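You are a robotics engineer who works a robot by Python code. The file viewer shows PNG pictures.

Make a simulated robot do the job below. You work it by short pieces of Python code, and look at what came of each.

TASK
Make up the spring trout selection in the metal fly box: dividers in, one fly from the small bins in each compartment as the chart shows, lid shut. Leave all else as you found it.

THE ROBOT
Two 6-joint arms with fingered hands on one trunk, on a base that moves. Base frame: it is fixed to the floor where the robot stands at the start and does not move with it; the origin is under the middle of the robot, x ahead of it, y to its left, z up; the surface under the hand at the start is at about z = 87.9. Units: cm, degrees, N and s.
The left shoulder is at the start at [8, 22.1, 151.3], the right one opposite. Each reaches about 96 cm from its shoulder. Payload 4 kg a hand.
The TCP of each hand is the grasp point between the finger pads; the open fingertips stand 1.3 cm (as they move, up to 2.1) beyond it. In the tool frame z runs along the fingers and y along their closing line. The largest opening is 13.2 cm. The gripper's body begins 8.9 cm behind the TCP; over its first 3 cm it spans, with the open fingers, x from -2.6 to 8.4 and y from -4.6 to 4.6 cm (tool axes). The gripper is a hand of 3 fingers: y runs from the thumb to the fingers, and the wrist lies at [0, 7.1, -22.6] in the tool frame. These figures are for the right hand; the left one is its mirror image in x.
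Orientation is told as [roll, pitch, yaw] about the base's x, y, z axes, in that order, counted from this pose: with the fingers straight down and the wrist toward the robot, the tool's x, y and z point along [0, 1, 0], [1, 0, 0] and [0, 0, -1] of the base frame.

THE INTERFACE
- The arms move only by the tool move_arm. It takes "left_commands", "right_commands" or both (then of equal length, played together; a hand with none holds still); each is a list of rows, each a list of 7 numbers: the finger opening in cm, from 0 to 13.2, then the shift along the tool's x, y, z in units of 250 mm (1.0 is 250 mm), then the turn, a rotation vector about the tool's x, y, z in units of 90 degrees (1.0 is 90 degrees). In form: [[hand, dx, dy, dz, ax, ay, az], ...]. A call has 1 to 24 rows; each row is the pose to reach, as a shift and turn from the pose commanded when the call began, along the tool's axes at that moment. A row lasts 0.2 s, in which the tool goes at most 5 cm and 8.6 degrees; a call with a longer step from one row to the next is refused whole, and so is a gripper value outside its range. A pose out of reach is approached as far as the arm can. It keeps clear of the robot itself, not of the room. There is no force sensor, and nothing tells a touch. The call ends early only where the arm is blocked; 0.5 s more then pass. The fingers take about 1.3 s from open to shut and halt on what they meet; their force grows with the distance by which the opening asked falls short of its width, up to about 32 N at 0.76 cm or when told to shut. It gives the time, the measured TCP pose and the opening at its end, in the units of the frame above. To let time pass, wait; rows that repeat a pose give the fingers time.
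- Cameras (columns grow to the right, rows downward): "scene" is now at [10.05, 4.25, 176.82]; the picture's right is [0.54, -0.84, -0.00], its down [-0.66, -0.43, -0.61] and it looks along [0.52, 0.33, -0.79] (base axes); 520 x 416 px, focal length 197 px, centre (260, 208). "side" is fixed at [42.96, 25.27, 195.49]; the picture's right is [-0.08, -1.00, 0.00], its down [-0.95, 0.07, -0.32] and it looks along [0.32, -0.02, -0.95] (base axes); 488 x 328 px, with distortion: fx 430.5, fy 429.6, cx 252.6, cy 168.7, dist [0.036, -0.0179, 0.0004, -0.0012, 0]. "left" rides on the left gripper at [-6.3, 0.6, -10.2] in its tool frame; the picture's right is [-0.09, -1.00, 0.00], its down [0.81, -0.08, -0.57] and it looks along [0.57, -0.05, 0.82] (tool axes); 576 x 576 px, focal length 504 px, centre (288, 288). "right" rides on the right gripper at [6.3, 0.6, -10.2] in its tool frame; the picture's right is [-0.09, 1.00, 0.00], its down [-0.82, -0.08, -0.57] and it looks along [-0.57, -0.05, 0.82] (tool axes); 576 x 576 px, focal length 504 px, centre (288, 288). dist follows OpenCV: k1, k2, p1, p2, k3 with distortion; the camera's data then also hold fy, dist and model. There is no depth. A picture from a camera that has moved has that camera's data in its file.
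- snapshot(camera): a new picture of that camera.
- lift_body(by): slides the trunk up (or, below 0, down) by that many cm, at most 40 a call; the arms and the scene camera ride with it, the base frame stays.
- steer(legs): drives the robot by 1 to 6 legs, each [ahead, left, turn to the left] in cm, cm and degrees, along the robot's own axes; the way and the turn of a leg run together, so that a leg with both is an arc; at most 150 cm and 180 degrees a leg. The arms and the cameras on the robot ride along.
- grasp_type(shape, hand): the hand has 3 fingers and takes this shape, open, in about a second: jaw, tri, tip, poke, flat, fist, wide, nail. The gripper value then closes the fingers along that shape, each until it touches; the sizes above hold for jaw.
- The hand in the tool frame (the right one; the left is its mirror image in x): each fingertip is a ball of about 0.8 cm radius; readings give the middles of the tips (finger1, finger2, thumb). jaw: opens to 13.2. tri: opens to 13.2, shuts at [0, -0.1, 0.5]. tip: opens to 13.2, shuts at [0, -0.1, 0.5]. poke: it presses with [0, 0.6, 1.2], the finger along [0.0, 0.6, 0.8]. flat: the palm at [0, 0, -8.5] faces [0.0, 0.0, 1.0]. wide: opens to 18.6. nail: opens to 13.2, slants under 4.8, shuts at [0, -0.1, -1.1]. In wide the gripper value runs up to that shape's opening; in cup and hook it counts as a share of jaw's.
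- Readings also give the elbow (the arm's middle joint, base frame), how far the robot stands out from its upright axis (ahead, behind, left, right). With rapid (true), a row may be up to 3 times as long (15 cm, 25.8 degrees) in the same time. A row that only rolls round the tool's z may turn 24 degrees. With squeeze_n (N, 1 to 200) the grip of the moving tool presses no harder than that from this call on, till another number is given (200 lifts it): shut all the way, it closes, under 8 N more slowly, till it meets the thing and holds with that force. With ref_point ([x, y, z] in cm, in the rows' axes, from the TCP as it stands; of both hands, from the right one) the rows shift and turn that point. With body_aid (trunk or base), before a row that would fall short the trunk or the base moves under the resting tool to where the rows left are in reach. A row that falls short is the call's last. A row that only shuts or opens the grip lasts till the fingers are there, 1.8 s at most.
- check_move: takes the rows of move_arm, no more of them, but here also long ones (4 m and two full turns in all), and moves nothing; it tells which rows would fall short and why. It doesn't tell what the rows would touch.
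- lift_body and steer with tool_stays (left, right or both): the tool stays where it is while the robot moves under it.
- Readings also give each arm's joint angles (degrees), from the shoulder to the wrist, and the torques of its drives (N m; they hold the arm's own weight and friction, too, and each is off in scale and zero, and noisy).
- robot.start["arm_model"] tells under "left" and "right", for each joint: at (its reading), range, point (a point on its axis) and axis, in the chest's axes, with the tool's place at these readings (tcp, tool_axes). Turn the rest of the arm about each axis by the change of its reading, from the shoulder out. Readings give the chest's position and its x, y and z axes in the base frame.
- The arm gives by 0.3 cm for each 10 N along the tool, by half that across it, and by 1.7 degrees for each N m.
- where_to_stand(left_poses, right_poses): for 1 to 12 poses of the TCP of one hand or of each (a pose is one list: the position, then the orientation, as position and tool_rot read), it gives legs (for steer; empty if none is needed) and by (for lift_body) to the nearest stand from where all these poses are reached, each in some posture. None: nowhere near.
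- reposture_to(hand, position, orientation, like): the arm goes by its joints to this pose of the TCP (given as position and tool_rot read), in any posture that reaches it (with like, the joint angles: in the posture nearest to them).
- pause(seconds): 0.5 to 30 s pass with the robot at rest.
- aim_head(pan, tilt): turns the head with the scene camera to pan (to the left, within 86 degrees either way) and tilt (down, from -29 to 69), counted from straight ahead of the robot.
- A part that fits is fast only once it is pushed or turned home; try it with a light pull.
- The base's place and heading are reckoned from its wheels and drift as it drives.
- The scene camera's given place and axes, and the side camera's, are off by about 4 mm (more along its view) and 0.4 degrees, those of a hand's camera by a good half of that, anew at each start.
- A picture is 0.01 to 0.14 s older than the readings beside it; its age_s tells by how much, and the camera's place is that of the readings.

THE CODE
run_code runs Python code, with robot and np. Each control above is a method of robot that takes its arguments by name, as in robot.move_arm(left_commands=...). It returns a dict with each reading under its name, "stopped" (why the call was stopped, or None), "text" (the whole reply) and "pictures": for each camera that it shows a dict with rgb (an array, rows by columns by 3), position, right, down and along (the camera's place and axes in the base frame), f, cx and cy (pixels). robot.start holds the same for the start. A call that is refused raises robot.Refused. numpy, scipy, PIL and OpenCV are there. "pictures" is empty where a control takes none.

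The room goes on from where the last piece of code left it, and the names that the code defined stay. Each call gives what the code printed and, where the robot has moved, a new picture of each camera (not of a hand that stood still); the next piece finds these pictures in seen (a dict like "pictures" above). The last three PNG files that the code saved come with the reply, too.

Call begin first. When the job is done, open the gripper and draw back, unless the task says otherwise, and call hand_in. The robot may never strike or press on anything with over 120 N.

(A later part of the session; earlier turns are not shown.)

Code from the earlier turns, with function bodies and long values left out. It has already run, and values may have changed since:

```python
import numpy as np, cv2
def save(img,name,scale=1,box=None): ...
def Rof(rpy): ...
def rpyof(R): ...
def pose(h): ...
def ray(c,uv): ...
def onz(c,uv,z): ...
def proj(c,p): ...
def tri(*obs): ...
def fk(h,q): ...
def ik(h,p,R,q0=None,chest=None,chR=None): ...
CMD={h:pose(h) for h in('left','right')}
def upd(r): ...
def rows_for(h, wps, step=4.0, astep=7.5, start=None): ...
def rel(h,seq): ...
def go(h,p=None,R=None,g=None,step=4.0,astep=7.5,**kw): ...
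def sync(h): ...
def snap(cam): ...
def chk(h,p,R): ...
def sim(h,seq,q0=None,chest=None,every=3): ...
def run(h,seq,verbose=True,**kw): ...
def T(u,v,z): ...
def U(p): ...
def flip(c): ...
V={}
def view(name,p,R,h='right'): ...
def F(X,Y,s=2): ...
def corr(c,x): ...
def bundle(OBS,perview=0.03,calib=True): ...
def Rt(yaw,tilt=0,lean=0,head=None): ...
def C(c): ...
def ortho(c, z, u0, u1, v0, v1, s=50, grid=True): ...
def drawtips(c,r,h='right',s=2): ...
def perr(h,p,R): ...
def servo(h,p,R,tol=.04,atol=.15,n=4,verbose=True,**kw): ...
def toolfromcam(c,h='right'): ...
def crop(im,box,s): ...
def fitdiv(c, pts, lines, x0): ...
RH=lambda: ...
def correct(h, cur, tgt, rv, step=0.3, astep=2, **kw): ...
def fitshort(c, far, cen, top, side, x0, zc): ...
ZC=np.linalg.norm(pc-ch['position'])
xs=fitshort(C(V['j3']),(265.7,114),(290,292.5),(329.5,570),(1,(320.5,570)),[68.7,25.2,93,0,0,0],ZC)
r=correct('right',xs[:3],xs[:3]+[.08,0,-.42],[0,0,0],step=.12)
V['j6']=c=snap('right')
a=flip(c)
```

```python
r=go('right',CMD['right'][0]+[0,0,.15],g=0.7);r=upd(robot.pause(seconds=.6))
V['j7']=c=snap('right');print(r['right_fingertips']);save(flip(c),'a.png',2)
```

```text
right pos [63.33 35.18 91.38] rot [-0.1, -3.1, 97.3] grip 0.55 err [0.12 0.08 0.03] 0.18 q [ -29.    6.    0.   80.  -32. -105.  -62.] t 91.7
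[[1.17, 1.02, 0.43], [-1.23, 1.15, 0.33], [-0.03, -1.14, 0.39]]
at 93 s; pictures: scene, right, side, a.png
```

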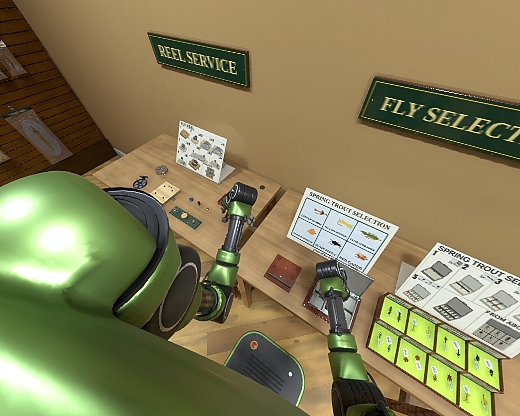

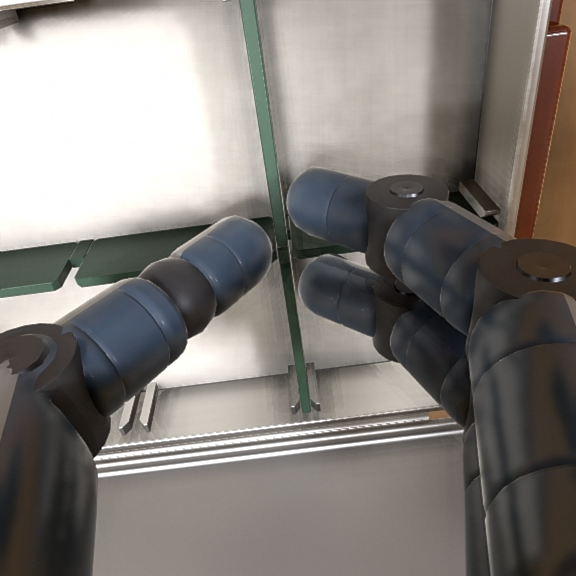

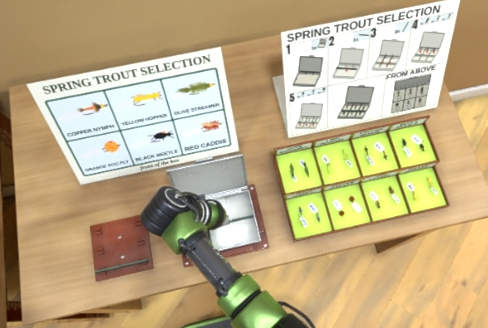

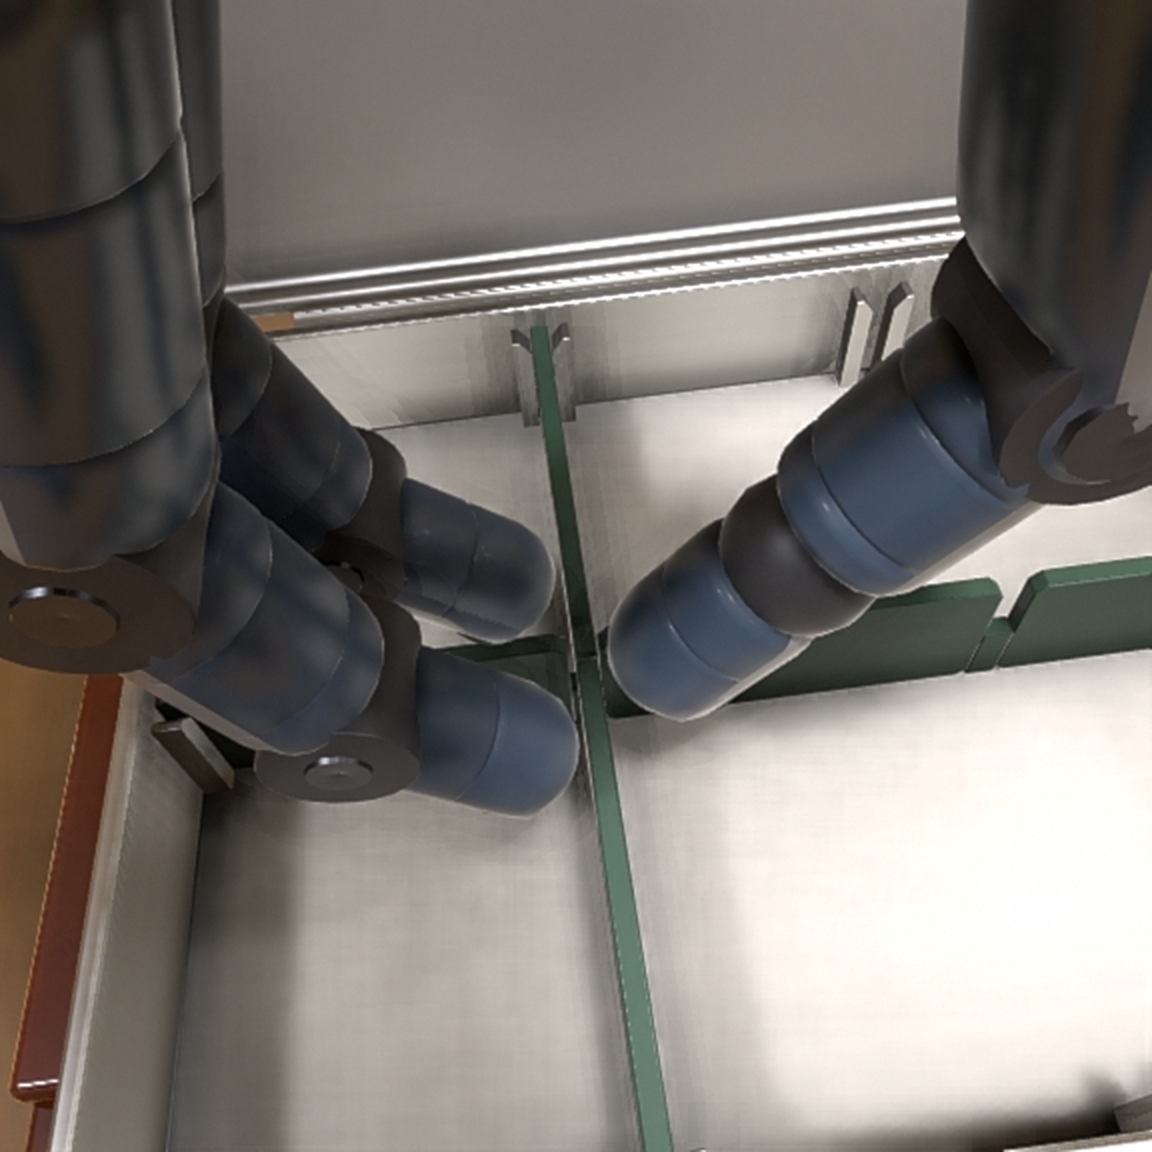

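```python
r=go('right',CMD['right'][0]+[0,0,3],step=1)
s=rows_for('right',[(T(64,34,96),Rt(140),1.8),(T(63.72,46.6,94.5),Rt(180),1.8)]);r=run('right',s)
r=go('right',T(63.72,46.6,92.0),Rt(180),step=1)
r=go('right',T(63.72,46.6,90.0),Rt(180),step=.5)
r=upd(robot.pause(seconds=.5));print(r['right_fingertips'],U(pose('right')[0]))
V['h5']=c=snap('right');save(crop(flip(c),(220,115,360,400),4),'a.png')
```

```text
right pos [63.46 35.03 94.31] rot [0.1, -3.1, 97.2] grip 0.67 err [ 0.25 -0.07 -0.04] 0.12 q [ -29.    5.    0.   86.  -33. -109.  -65.] t 94.0
right pos [55.92 55.68 94.36] rot [0.0, -0.1, -171.1] grip 1.68 err [-0.09  0.05 -0.14] 0.29 q [ -55.    9.    0.   81.  -35.  -69. -118.] t 97.3
right pos [56.   55.57 92.  ] rot [-0.1, -0.2, -171.1] grip 1.68 err [-0.01 -0.06  0.  ] 0.35 q [ -55.    9.    0.   76.  -36.  -65. -115.] t 98.5
right pos [56.09 55.65 89.86] rot [-0.1, -0.2, -171.1] grip 1.68 err [ 0.08  0.02 -0.14] 0.35 q [ -55.   10.    0.   72.  -36.  -62. -113.] t 99.7
[[1.21, 1.68, 0.42], [-1.19, 1.67, 0.5], [-0.04, -1.76, 0.44]] [63.78 46.59 89.84]
at 100 s; pictures: scene, right, side, a.png
```

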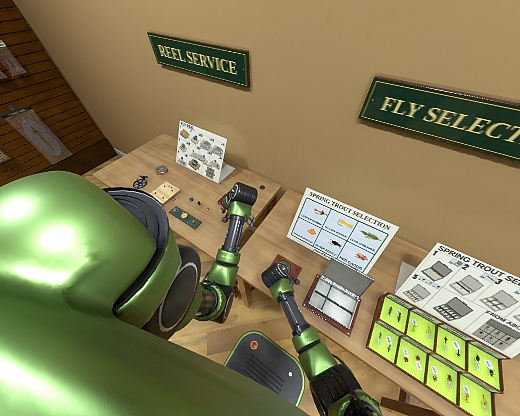

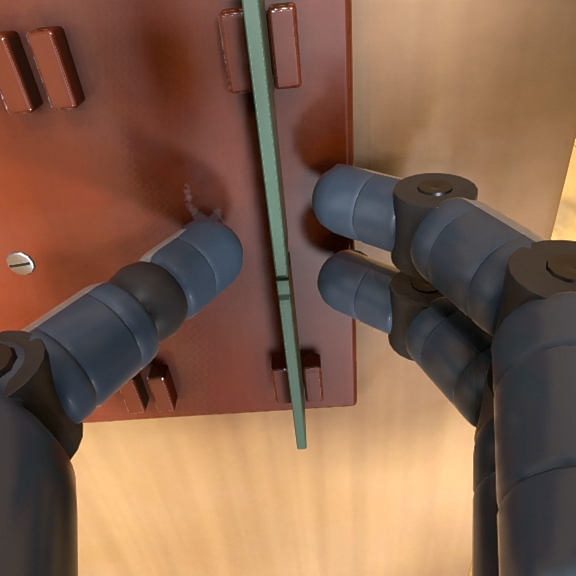

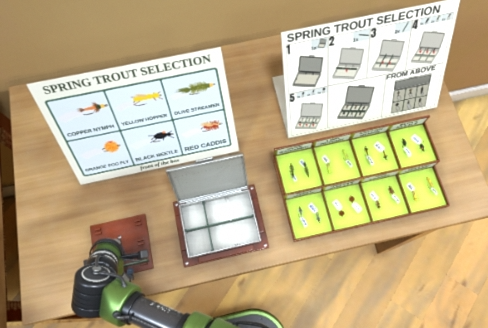

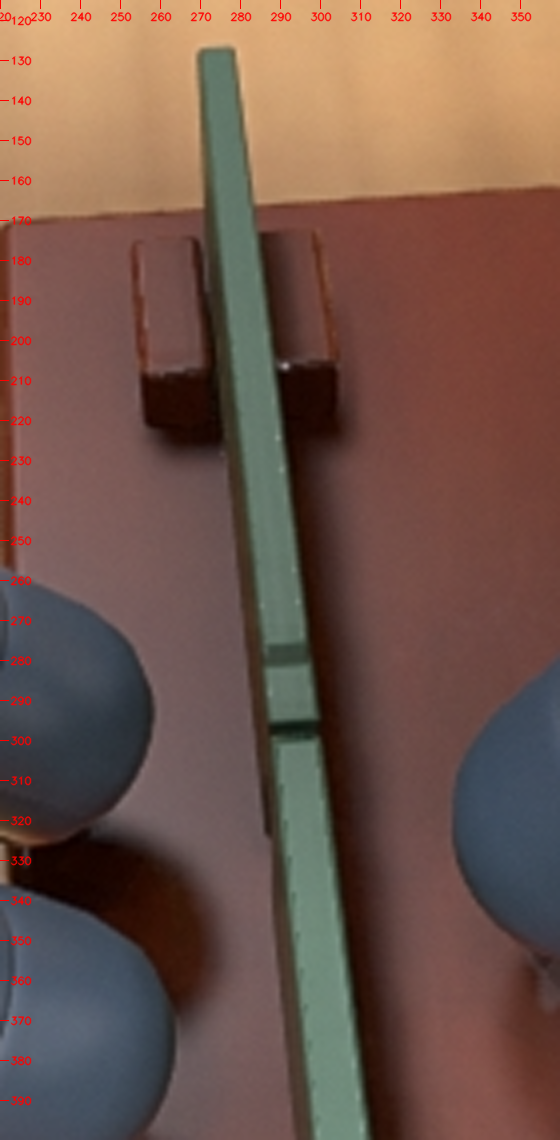

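```python
r=go('right',g=0,squeeze_n=10);print(r['right_fingertips'])
r=go('right',CMD['right'][0]+[0,0,.8],step=.4)
s=rows_for('right',[(T(63.72,46.6,93.5),Rt(180),0)],step=1)
s+=rows_for('right',[(T(65,32,94.5),Rt(130),0),(T(67,19.3,94),Rt(89,0,3),0),(T(68.0,19.3,92.8),Rt(89,0,3),0)],start=s[-1][:2],step=3,astep=7)
r=run('right',s);print(r['right_fingertips'])
V['k1']=c=snap('right');a=flip(c)
save(np.hstack([crop(a,(245,100,315,335),4),crop(a,(275,341,345,576),4)]),'a.png');save(ortho(C(c),90.4,61,77,11,27,60),'b.png')
```

```text
right pos [56.07 55.62 89.83] rot [-0.1, -0.2, -171.1] grip 0.0 err [ 0.06 -0.01 -0.17] 0.35 q [ -55.   10.    0.   72.  -37.  -62. -113.] t 101.5
[[1.23, 0.85, 0.49], [-1.2, 0.76, 0.48], [0.03, -0.82, 0.36]]
right pos [56.08 55.63 90.61] rot [-0.1, -0.2, -171.1] grip 0.0 err [ 0.07 -0.   -0.19] 0.35 q [ -55.   10.    0.   74.  -36.  -63. -114.] t 102.4
right pos [64.32 29.25 92.58] rot [0.4, -2.9, 97.7] grip 0.0 err [-0.01 -0.04 -0.22] 0.37 q [ -22.    2.    0.   87.  -35. -103.  -71.] t 106.5
[[1.23, 0.85, 0.49], [-1.2, 0.76, 0.48], [0.05, -0.71, 0.44]]
at 107 s; pictures: scene, right, side, a.png, b.png
```

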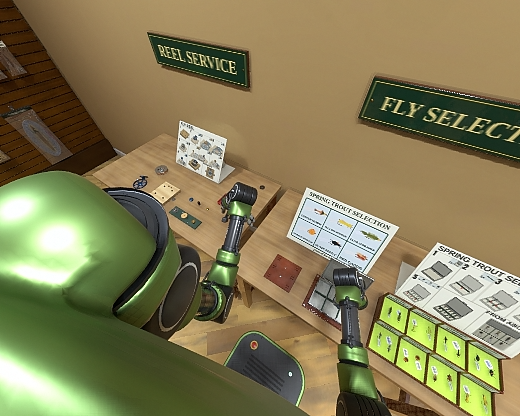

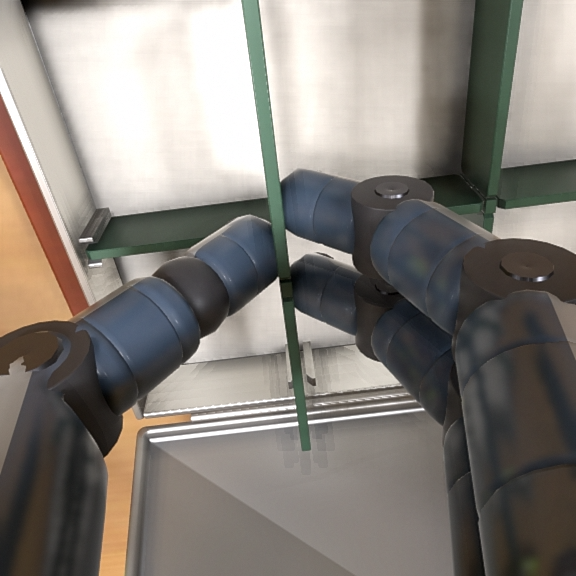

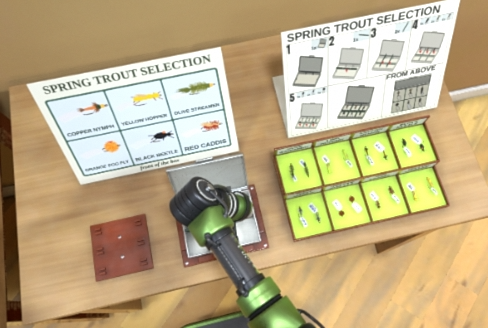

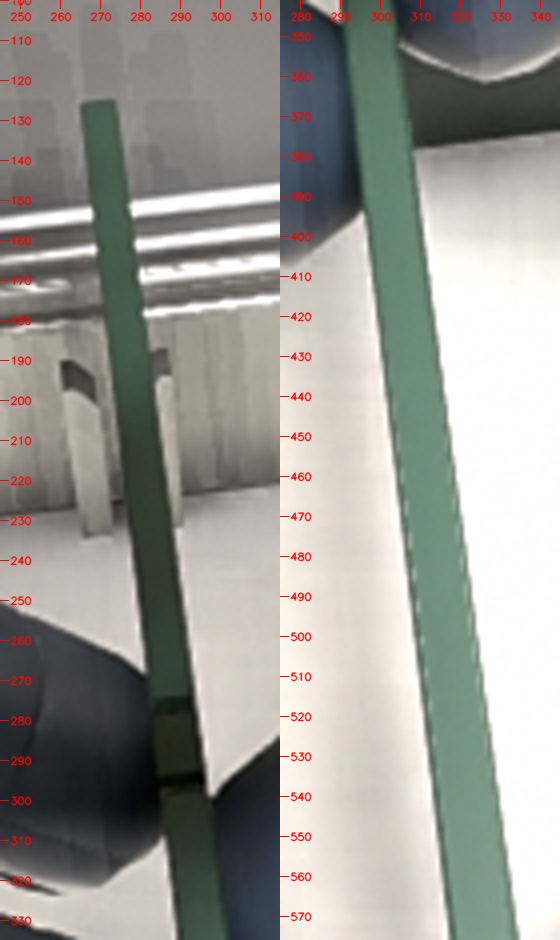

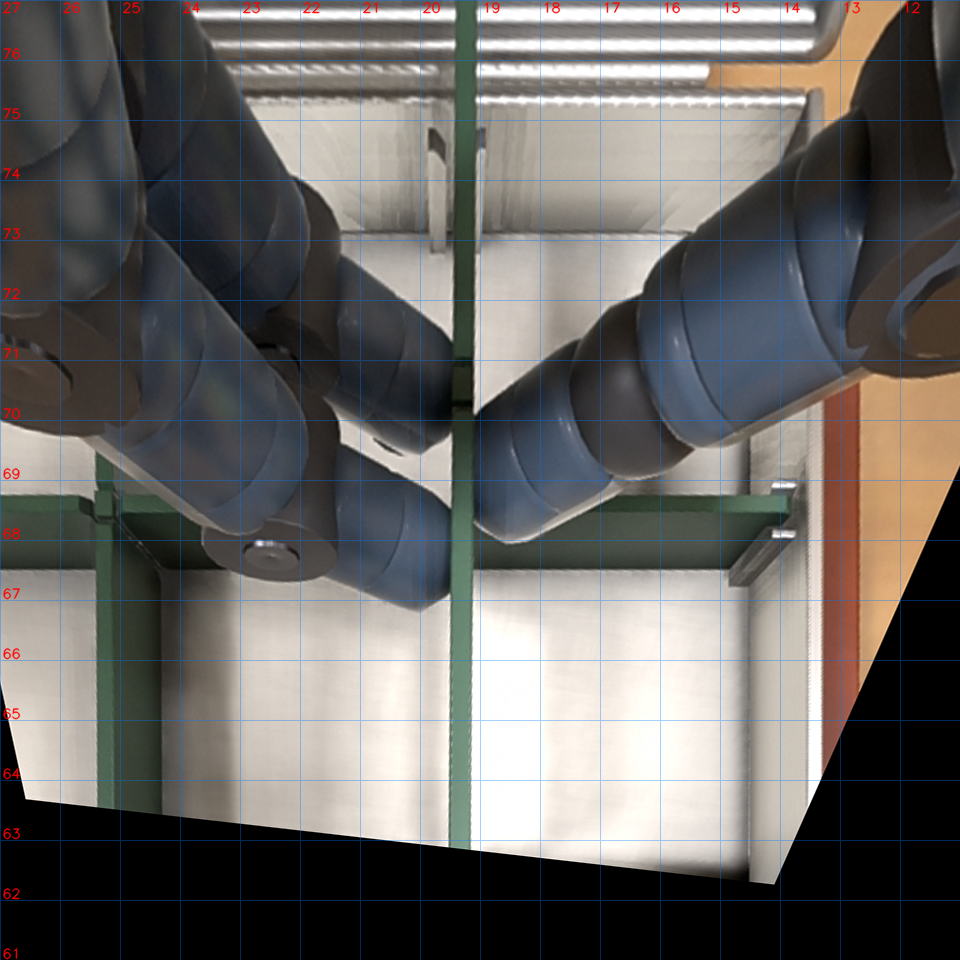

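```python
ch=C(V['h5']);pc=onz(ch,F(292.3,287.7,s=1),90.22);pf=onz(ch,F(274,127,s=1),90.22);print(U(pc),U(pf),np.linalg.norm(pc-ch['position']),ZC)
xs=fitshort(C(V['k1']),(269.7,125),(288.5,285.7),(326,570),(1,(317.5,570)),[68.7,19.3,93,0,0,0],ZC+.05)
r=correct('right',xs[:3],[68.62,19.39,92.75],[0,0,-xs[5]],step=.15)
V['k2']=c=snap('right');a=flip(c)
save(np.hstack([crop(a,(245,100,315,335),4),crop(a,(275,341,345,576),4)]),'a.png');save(ortho(C(c),90.4,61,77,11,27,60),'b.png')
xs=fitshort(C(V['k2']),(269.7,125),(288.5,285.7),(326,570),(1,(317.5,570)),[68.7,19.3,93,0,0,0],ZC+.05)
```

```text
[63.64 47.09 90.22] [63.64 53.32 90.22] 12.238319860883646 12.220907958525325
fit [68.83 19.34 92.93 -0.18 -0.2  -0.39] res [ 0.63 -0.08 -0.98  0.12 -0.36  0.    0.  ]
[array([75.03, 19.3 , 92.95]), array([75.03, 19.29, 90.8 ])]
[array([62.64, 19.38, 92.91]), array([62.65, 19.38, 90.76])]
right pos [64.12 29.3  92.44] rot [0.1, -3.1, 98.2] grip 0.0 err [ 0.    0.01 -0.18] 0.22 q [ -22.    2.    0.   88.  -35. -103.  -71.] t 107.5
fit [68.77 19.31 92.81 -0.01 -0.39  0.04] res [ 0.63 -0.08 -0.98  0.12 -0.36  0.    0.  ]
[array([74.96, 19.31, 92.85]), array([74.98, 19.31, 90.7 ])]
[array([62.57, 19.3 , 92.76]), array([62.59, 19.3 , 90.61])]
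at 108 s; pictures: scene, side, a.png, b.png
```

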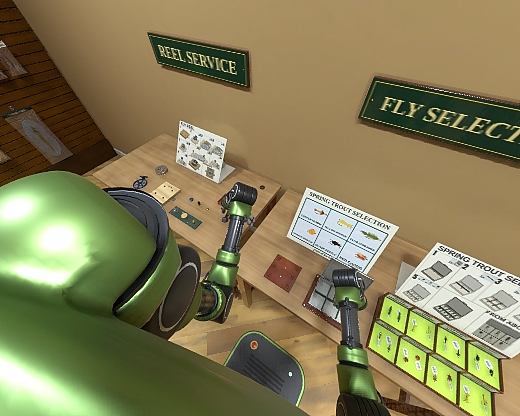

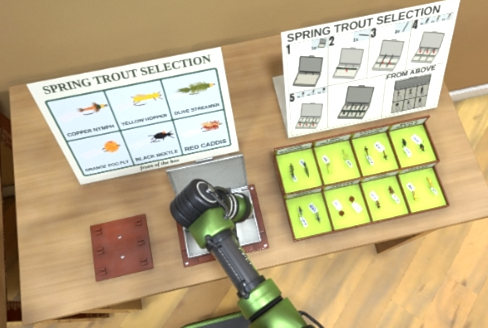

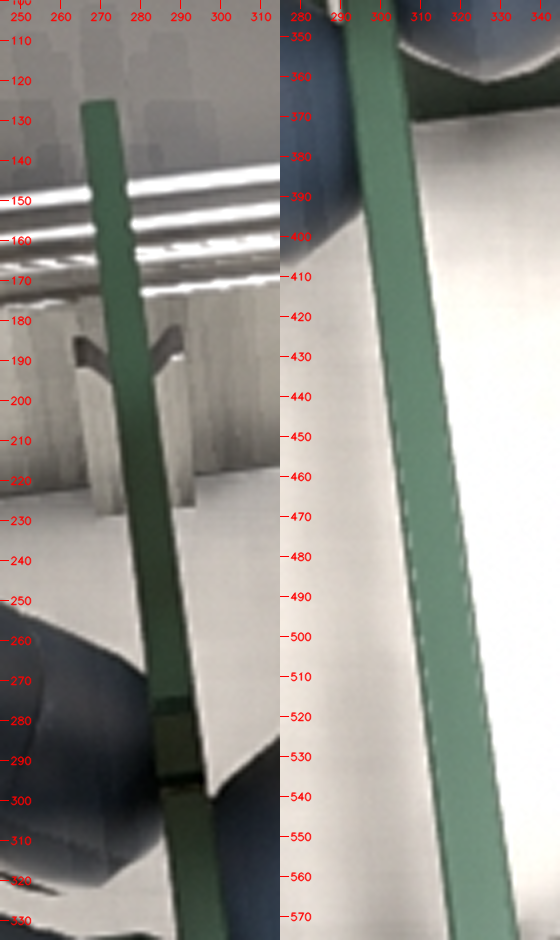

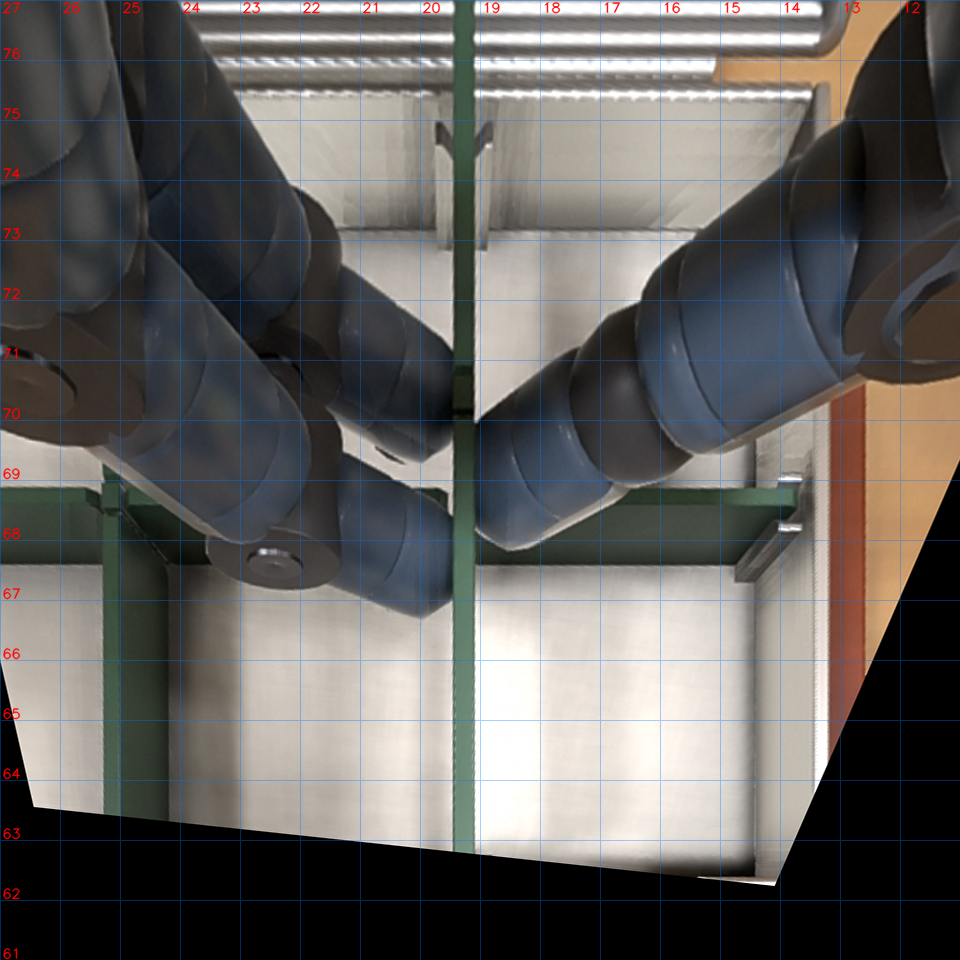

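```python
r=correct('right',xs[:3],xs[:3]+[-.02,0,-1.05],[0,0,0],step=.2)
V['k3']=c=snap('right');a=flip(c)
save(np.hstack([crop(a,(245,100,315,335),4),crop(a,(275,341,345,576),4)]),'a.png');print(r['right_joint torques'],r['right_fingertips'])
```

```text
right pos [64.22 29.28 91.48] rot [0.1, -3.1, 98.2] grip 0.0 err [ 0.12 -0.01 -0.09] 0.22 q [ -22.    2.    0.   86.  -34. -101.  -70.] t 109.1
[-2.07, 9.17, 0.94, 7.41, 0.13, 0.19, 0.63] [[1.23, 0.85, 0.49], [-1.2, 0.76, 0.48], [0.05, -0.71, 0.44]]
at 109 s; pictures: scene, right, side, a.png
```

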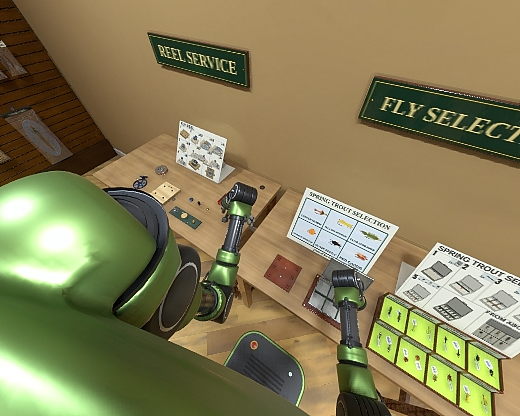

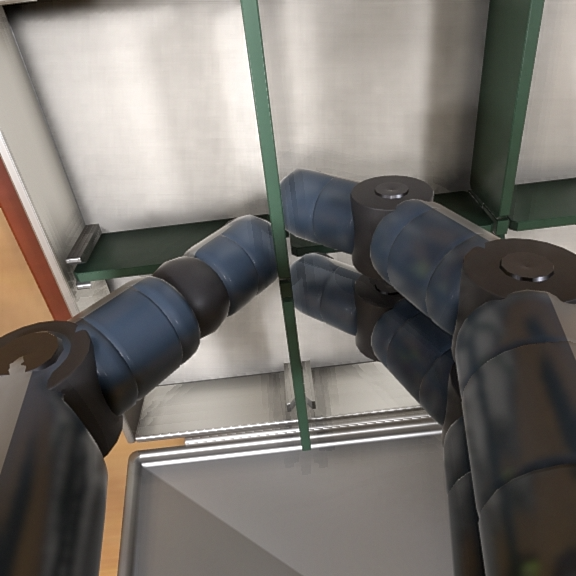

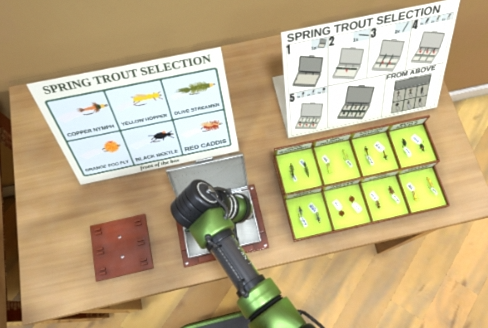

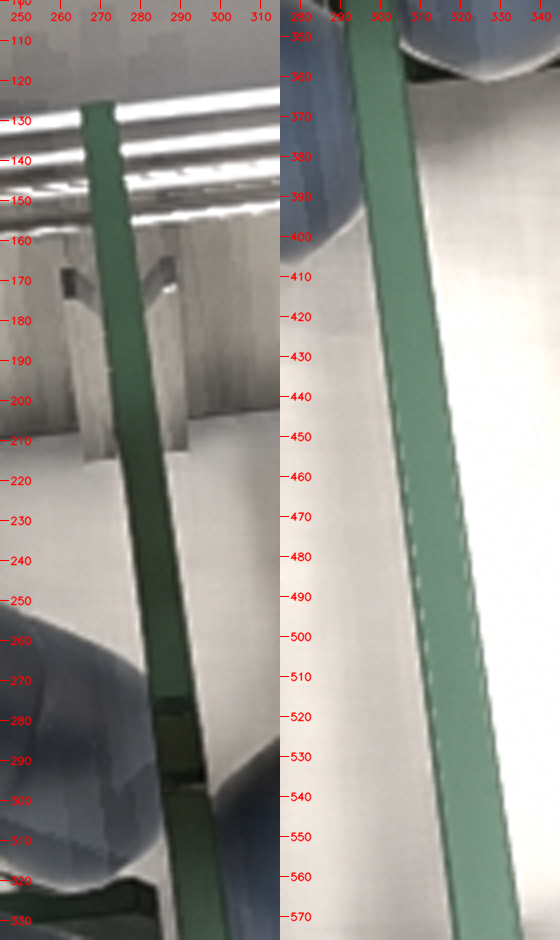

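```python
r=go('right',CMD['right'][0]+[0,0,-.15])
r=go('right',g=0.7);r=upd(robot.pause(seconds=.6))
V['k4']=c=snap('right');save(flip(c),'a.png',1.5)
r=go('right',CMD['right'][0]+[0,0,3],step=1)
r=go('right',T(64,20,97),Rt(95),g=11)
view('b6',T(62,20,99),Rt(98,0))
save(flip(V['b6']),'b.png',2)
```

```text
right pos [64.25 29.31 91.45] rot [0.0, -3.1, 98.2] grip 0.0 err [0.15 0.02 0.03] 0.21 q [ -22.    2.    0.   86.  -34. -101.  -70.] t 109.5
right pos [64.2  29.27 91.49] rot [0.0, -3.1, 98.2] grip 0.52 err [ 0.1  -0.02  0.07] 0.21 q [ -22.    2.    0.   85.  -34. -101.  -70.] t 110.8
right pos [64.04 29.27 94.21] rot [0.1, -3.1, 98.2] grip 0.56 err [-0.06 -0.02 -0.21] 0.22 q [ -22.    1.    0.   91.  -35. -105.  -73.] t 112.9
right pos [60.32 29.48 96.82] rot [-0.1, 0.1, 103.6] grip 10.67 err [ 0.05  0.1  -0.18] 0.14 q [ -27.   -4.    0.  100.  -39. -109.  -76.] t 113.9
right pos [58.28 29.08 98.88] rot [0.1, 0.0, 106.9] grip 11.02 err [-0.02  0.   -0.12] 0.29 q [ -29.   -7.    0.  106.  -40. -111.  -80.] t 114.8
at 115 s; pictures: scene, right, side, a.png, b.png
```

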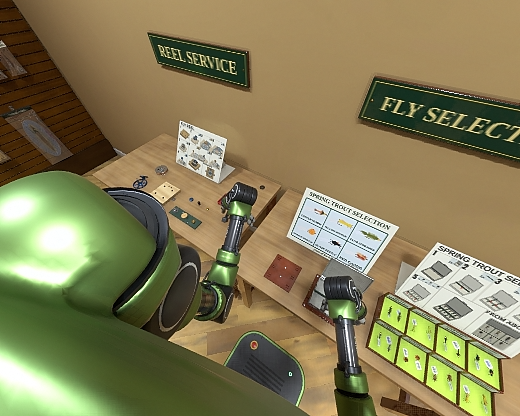

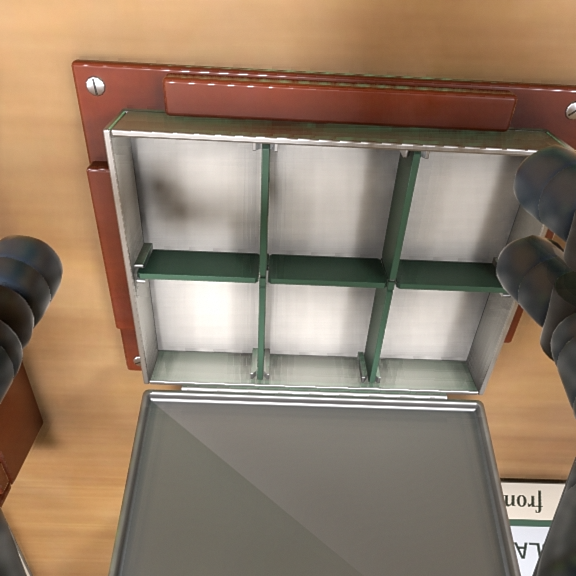

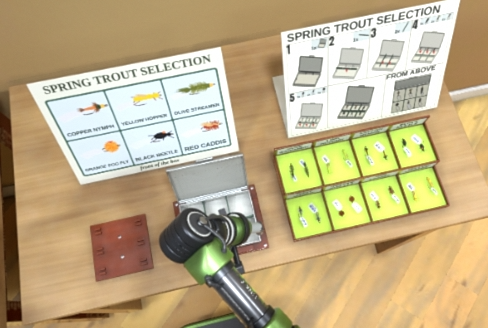

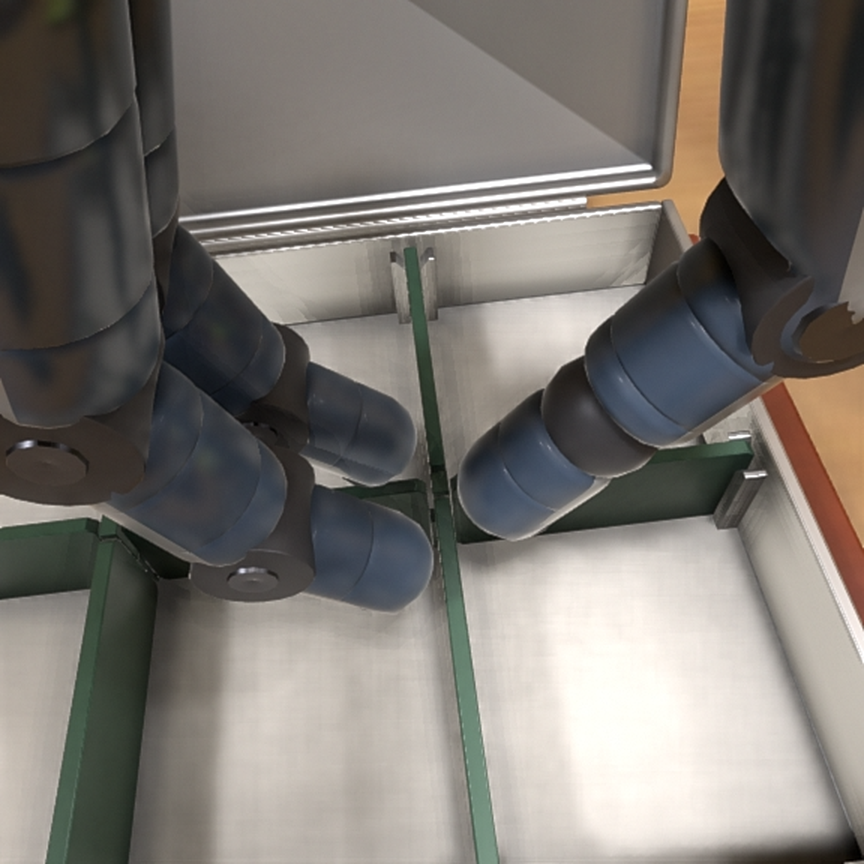

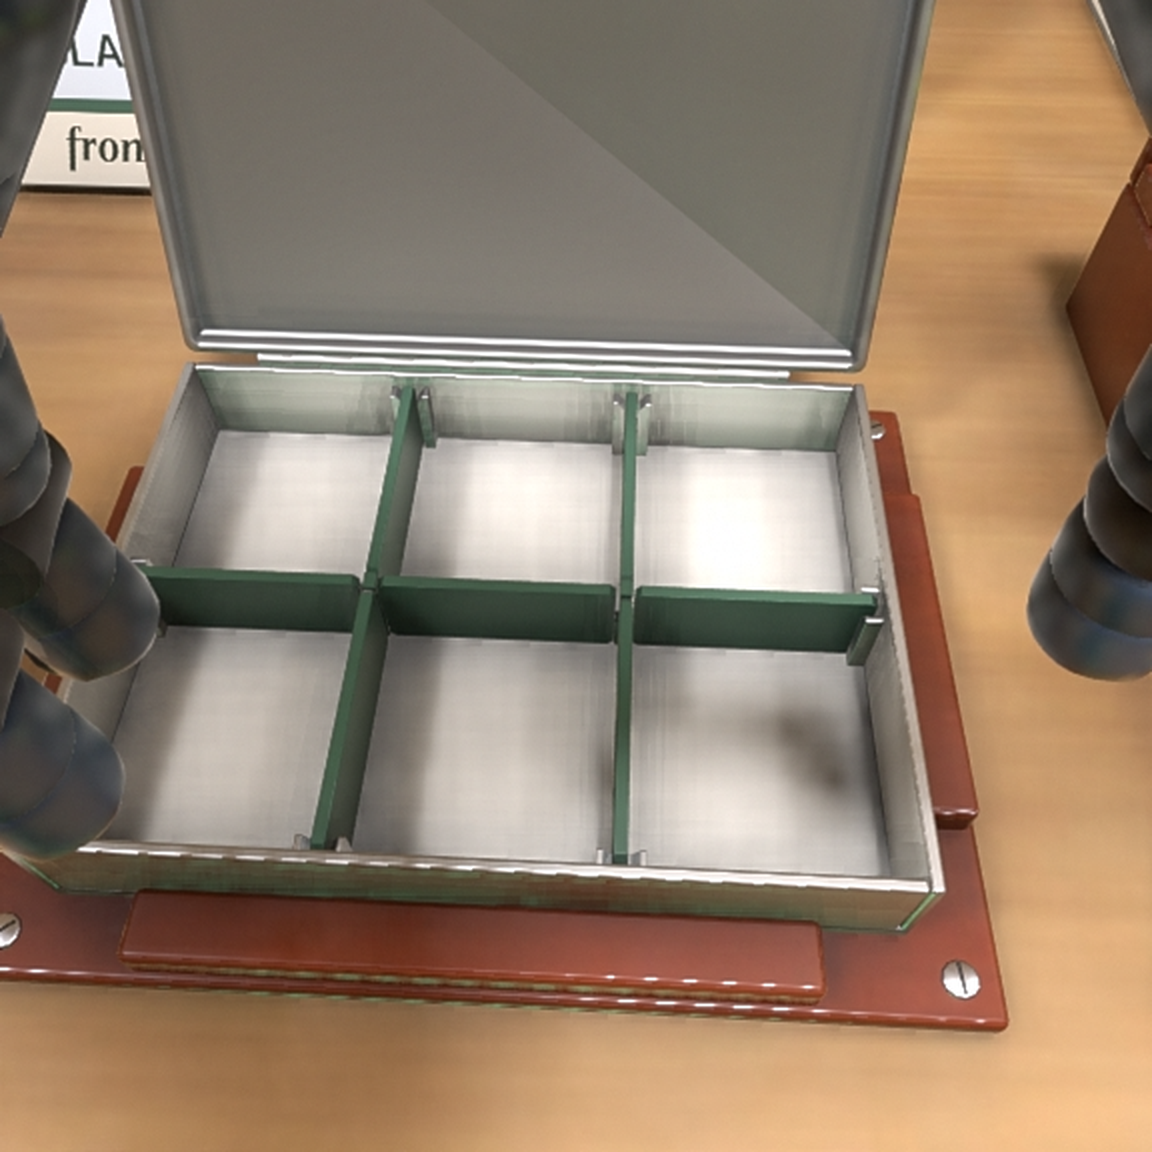

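```python
r=go('right',T(68.7,26.1,94),Rt(90),g=0.0);r=go('right',g=0);print(r['right_fingertips'])
for v in (26.1,20.2):
    r=go('right',T(68.7,v,92.2),Rt(90),step=1.5);t0=np.array(r['right_joint torques'])
    r=go('right',T(68.7,v,90.9),Rt(90),step=.25);print(np.array(r['right_joint torques'])-t0,r['right_fingertips'])
    save(flip(snap('right')),'a.png' if v>22 else 'b.png',1.3)
    r=go('right',T(68.7,v,93.5),Rt(90),step=1)
```

```text
right pos [64.12 35.92 93.85] rot [-0.1, 0.0, 98.9] grip 5.38 err [ 0.11 -0.19 -0.15] 0.29 q [ -31.    8.    0.   81.  -36. -109.  -65.] t 117.4
right pos [64.12 35.95 93.84] rot [0.0, -0.1, 99.0] grip 1.53 err [ 0.11 -0.16 -0.16] 0.38 q [ -31.    8.    0.   81.  -36. -109.  -65.] t 118.7
[[1.23, 1.7, 0.42], [-1.19, 1.6, 0.54], [-0.01, -1.6, 0.4]]
right pos [64.07 36.09 91.97] rot [-0.1, 0.0, 98.8] grip 0.01 err [ 0.06 -0.02 -0.23] 0.2 q [ -31.    9.    0.   78.  -35. -106.  -63.] t 120.1
right pos [64.23 36.25 91.4 ] rot [0.0, 0.1, 98.9] grip 0.01 err [0.22 0.14 0.5 ] 0.29 q [ -31.    9.    0.   75.  -35. -105.  -62.] t 122.2
[ 0.47 -3.61 -1.28 -4.17  1.17  0.62  0.09] [[1.21, 0.35, 0.51], [-1.25, 0.42, 0.5], [-0.02, -0.21, 0.22]]
right pos [64.17 36.07 93.41] rot [-0.1, 0.0, 98.9] grip 0.01 err [ 0.16 -0.04 -0.09] 0.29 q [ -31.    8.    0.   80.  -35. -108.  -64.] t 124.6
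right pos [65.04 30.27 92.09] rot [-0.2, -0.1, 98.9] grip 0.01 err [ 0.15 -0.01 -0.11] 0.35 q [ -24.    4.    0.   83.  -37. -103.  -69.] t 126.3
right pos [65.   30.22 91.31] rot [-0.1, 0.1, 98.8] grip 0.01 err [ 0.11 -0.06  0.41] 0.22 q [ -24.    5.    0.   81.  -37. -102.  -68.] t 128.1
[-2.77 -3.68 -0.4  -4.57  1.77  0.85  0.24] [[1.21, 0.35, 0.51], [-1.19, 0.37, 0.36], [0.04, -0.17, 0.25]]
right pos [64.87 30.36 93.22] rot [0.1, -0.1, 98.9] grip 0.01 err [-0.02  0.08 -0.28] 0.3 q [ -24.    4.    0.   86.  -37. -105.  -70.] t 129.9
at 130 s; pictures: scene, right, side, a.png, b.png
```

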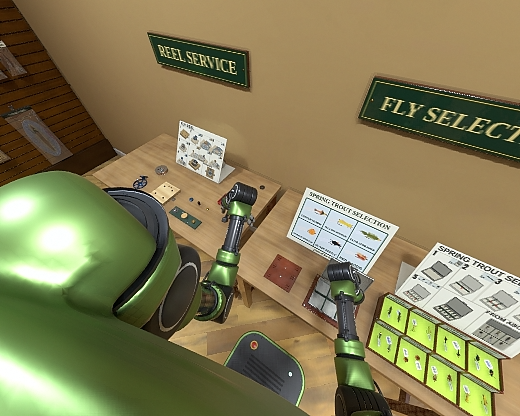

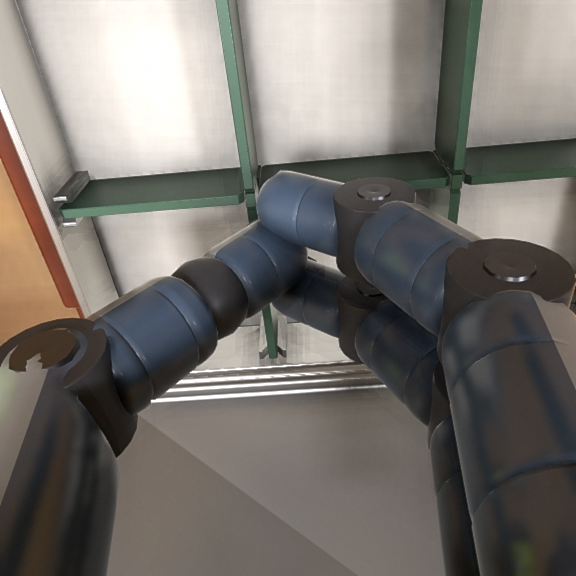

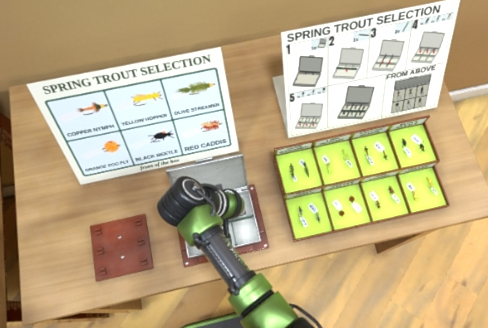

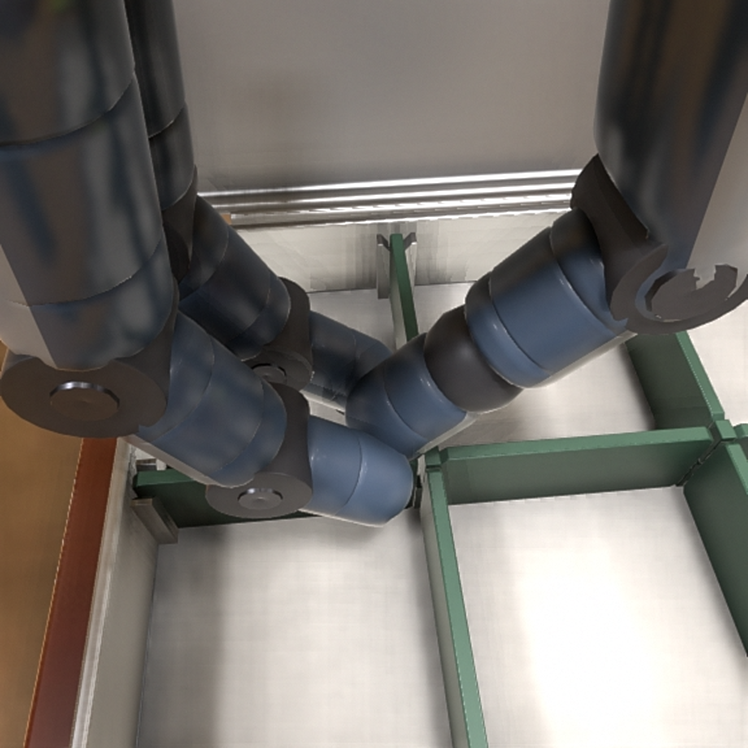

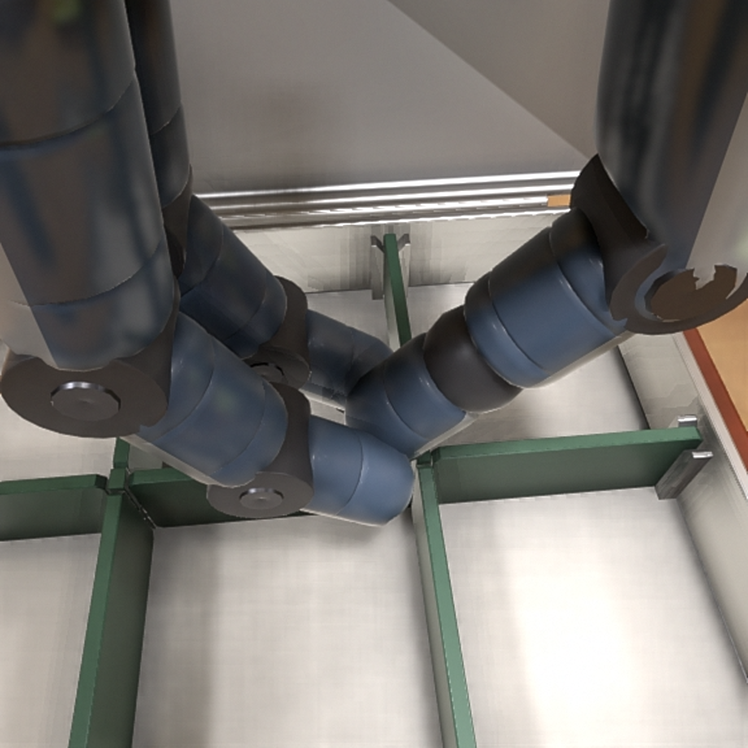

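```python
for v in (18.95,24.85):
    r=go('right',T(68.65,v,92.6),Rt(90),step=1.5);t0=np.array(r['right_joint torques'])
    r=go('right',T(68.65,v,91.05),Rt(90),step=.25);print(np.array(r['right_joint torques'])-t0,r['right_fingertips'])
    r=go('right',T(68.65,v,93.5),Rt(90),step=1)
r=go('right',T(66,20,98),Rt(98),g=13.2)
view('f1',T(58,-3,101),Rt(90))
view('f2',T(68,-3,102),Rt(90))
save(flip(V['f1']),'a.png',2);save(flip(V['f2']),'b.png',2)
```

```text
right pos [64.93 28.95 92.35] rot [0.2, -0.1, 98.9] grip 0.01 err [-0.1  -0.09 -0.25] 0.35 q [ -23.    3.    0.   85.  -37. -103.  -71.] t 133.1
right pos [65.17 29.02 91.48] rot [-0.1, 0.1, 98.8] grip 0.01 err [ 0.14 -0.02  0.43] 0.22 q [ -23.    4.    0.   82.  -37. -101.  -70.] t 135.0
[-1.44 -2.28 -1.44 -3.21  1.19  0.74  0.14] [[1.29, 0.36, 0.46], [-1.22, 0.33, 0.45], [-0.04, -0.18, 0.21]]
right pos [65.14 28.95 93.6 ] rot [0.0, 0.0, 98.8] grip 0.01 err [ 0.11 -0.09  0.1 ] 0.17 q [ -22.    3.    0.   87.  -38. -104.  -72.] t 136.2
right pos [64.07 34.96 92.66] rot [0.0, 0.1, 98.8] grip 0.01 err [-0.07  0.09  0.06] 0.2 q [ -30.    7.    0.   80.  -36. -107.  -64.] t 137.5
right pos [64.26 34.93 91.46] rot [-0.1, 0.1, 98.8] grip 0.01 err [0.12 0.06 0.41] 0.22 q [ -30.    8.    0.   77.  -35. -105.  -63.] t 139.3
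[ 0.89 -4.13  0.1  -2.94  1.11  1.02  0.17] [[1.29, 0.36, 0.46], [-1.23, 0.29, 0.44], [0.01, -0.04, 0.21]]
right pos [64.08 34.96 93.31] rot [0.1, 0.1, 98.9] grip 0.01 err [-0.06  0.09 -0.19] 0.3 q [ -30.    7.    0.   82.  -36. -108.  -65.] t 140.7
right pos [62.37 29.72 97.93] rot [0.1, -0.3, 106.8] grip 13.15 err [ 0.12  0.04 -0.07] 0.36 q [ -26.   -2.    0.  100.  -40. -108.  -81.] t 141.7
right pos [ 57.89   5.84 100.85] rot [-0.1, -0.2, 99.0] grip 13.15 err [ 0.1   0.1  -0.15] 0.43 q [  14.  -17.    0.  119.  -38.  -90. -108.] t 143.9
right pos [ 67.6    7.32 101.81] rot [0.0, -0.1, 99.0] grip 13.15 err [-0.08  0.08 -0.19] 0.38 q [  10.   -2.    0.  106.  -39.  -95. -107.] t 145.5
at 146 s; pictures: scene, right, side, a.png, b.png
```

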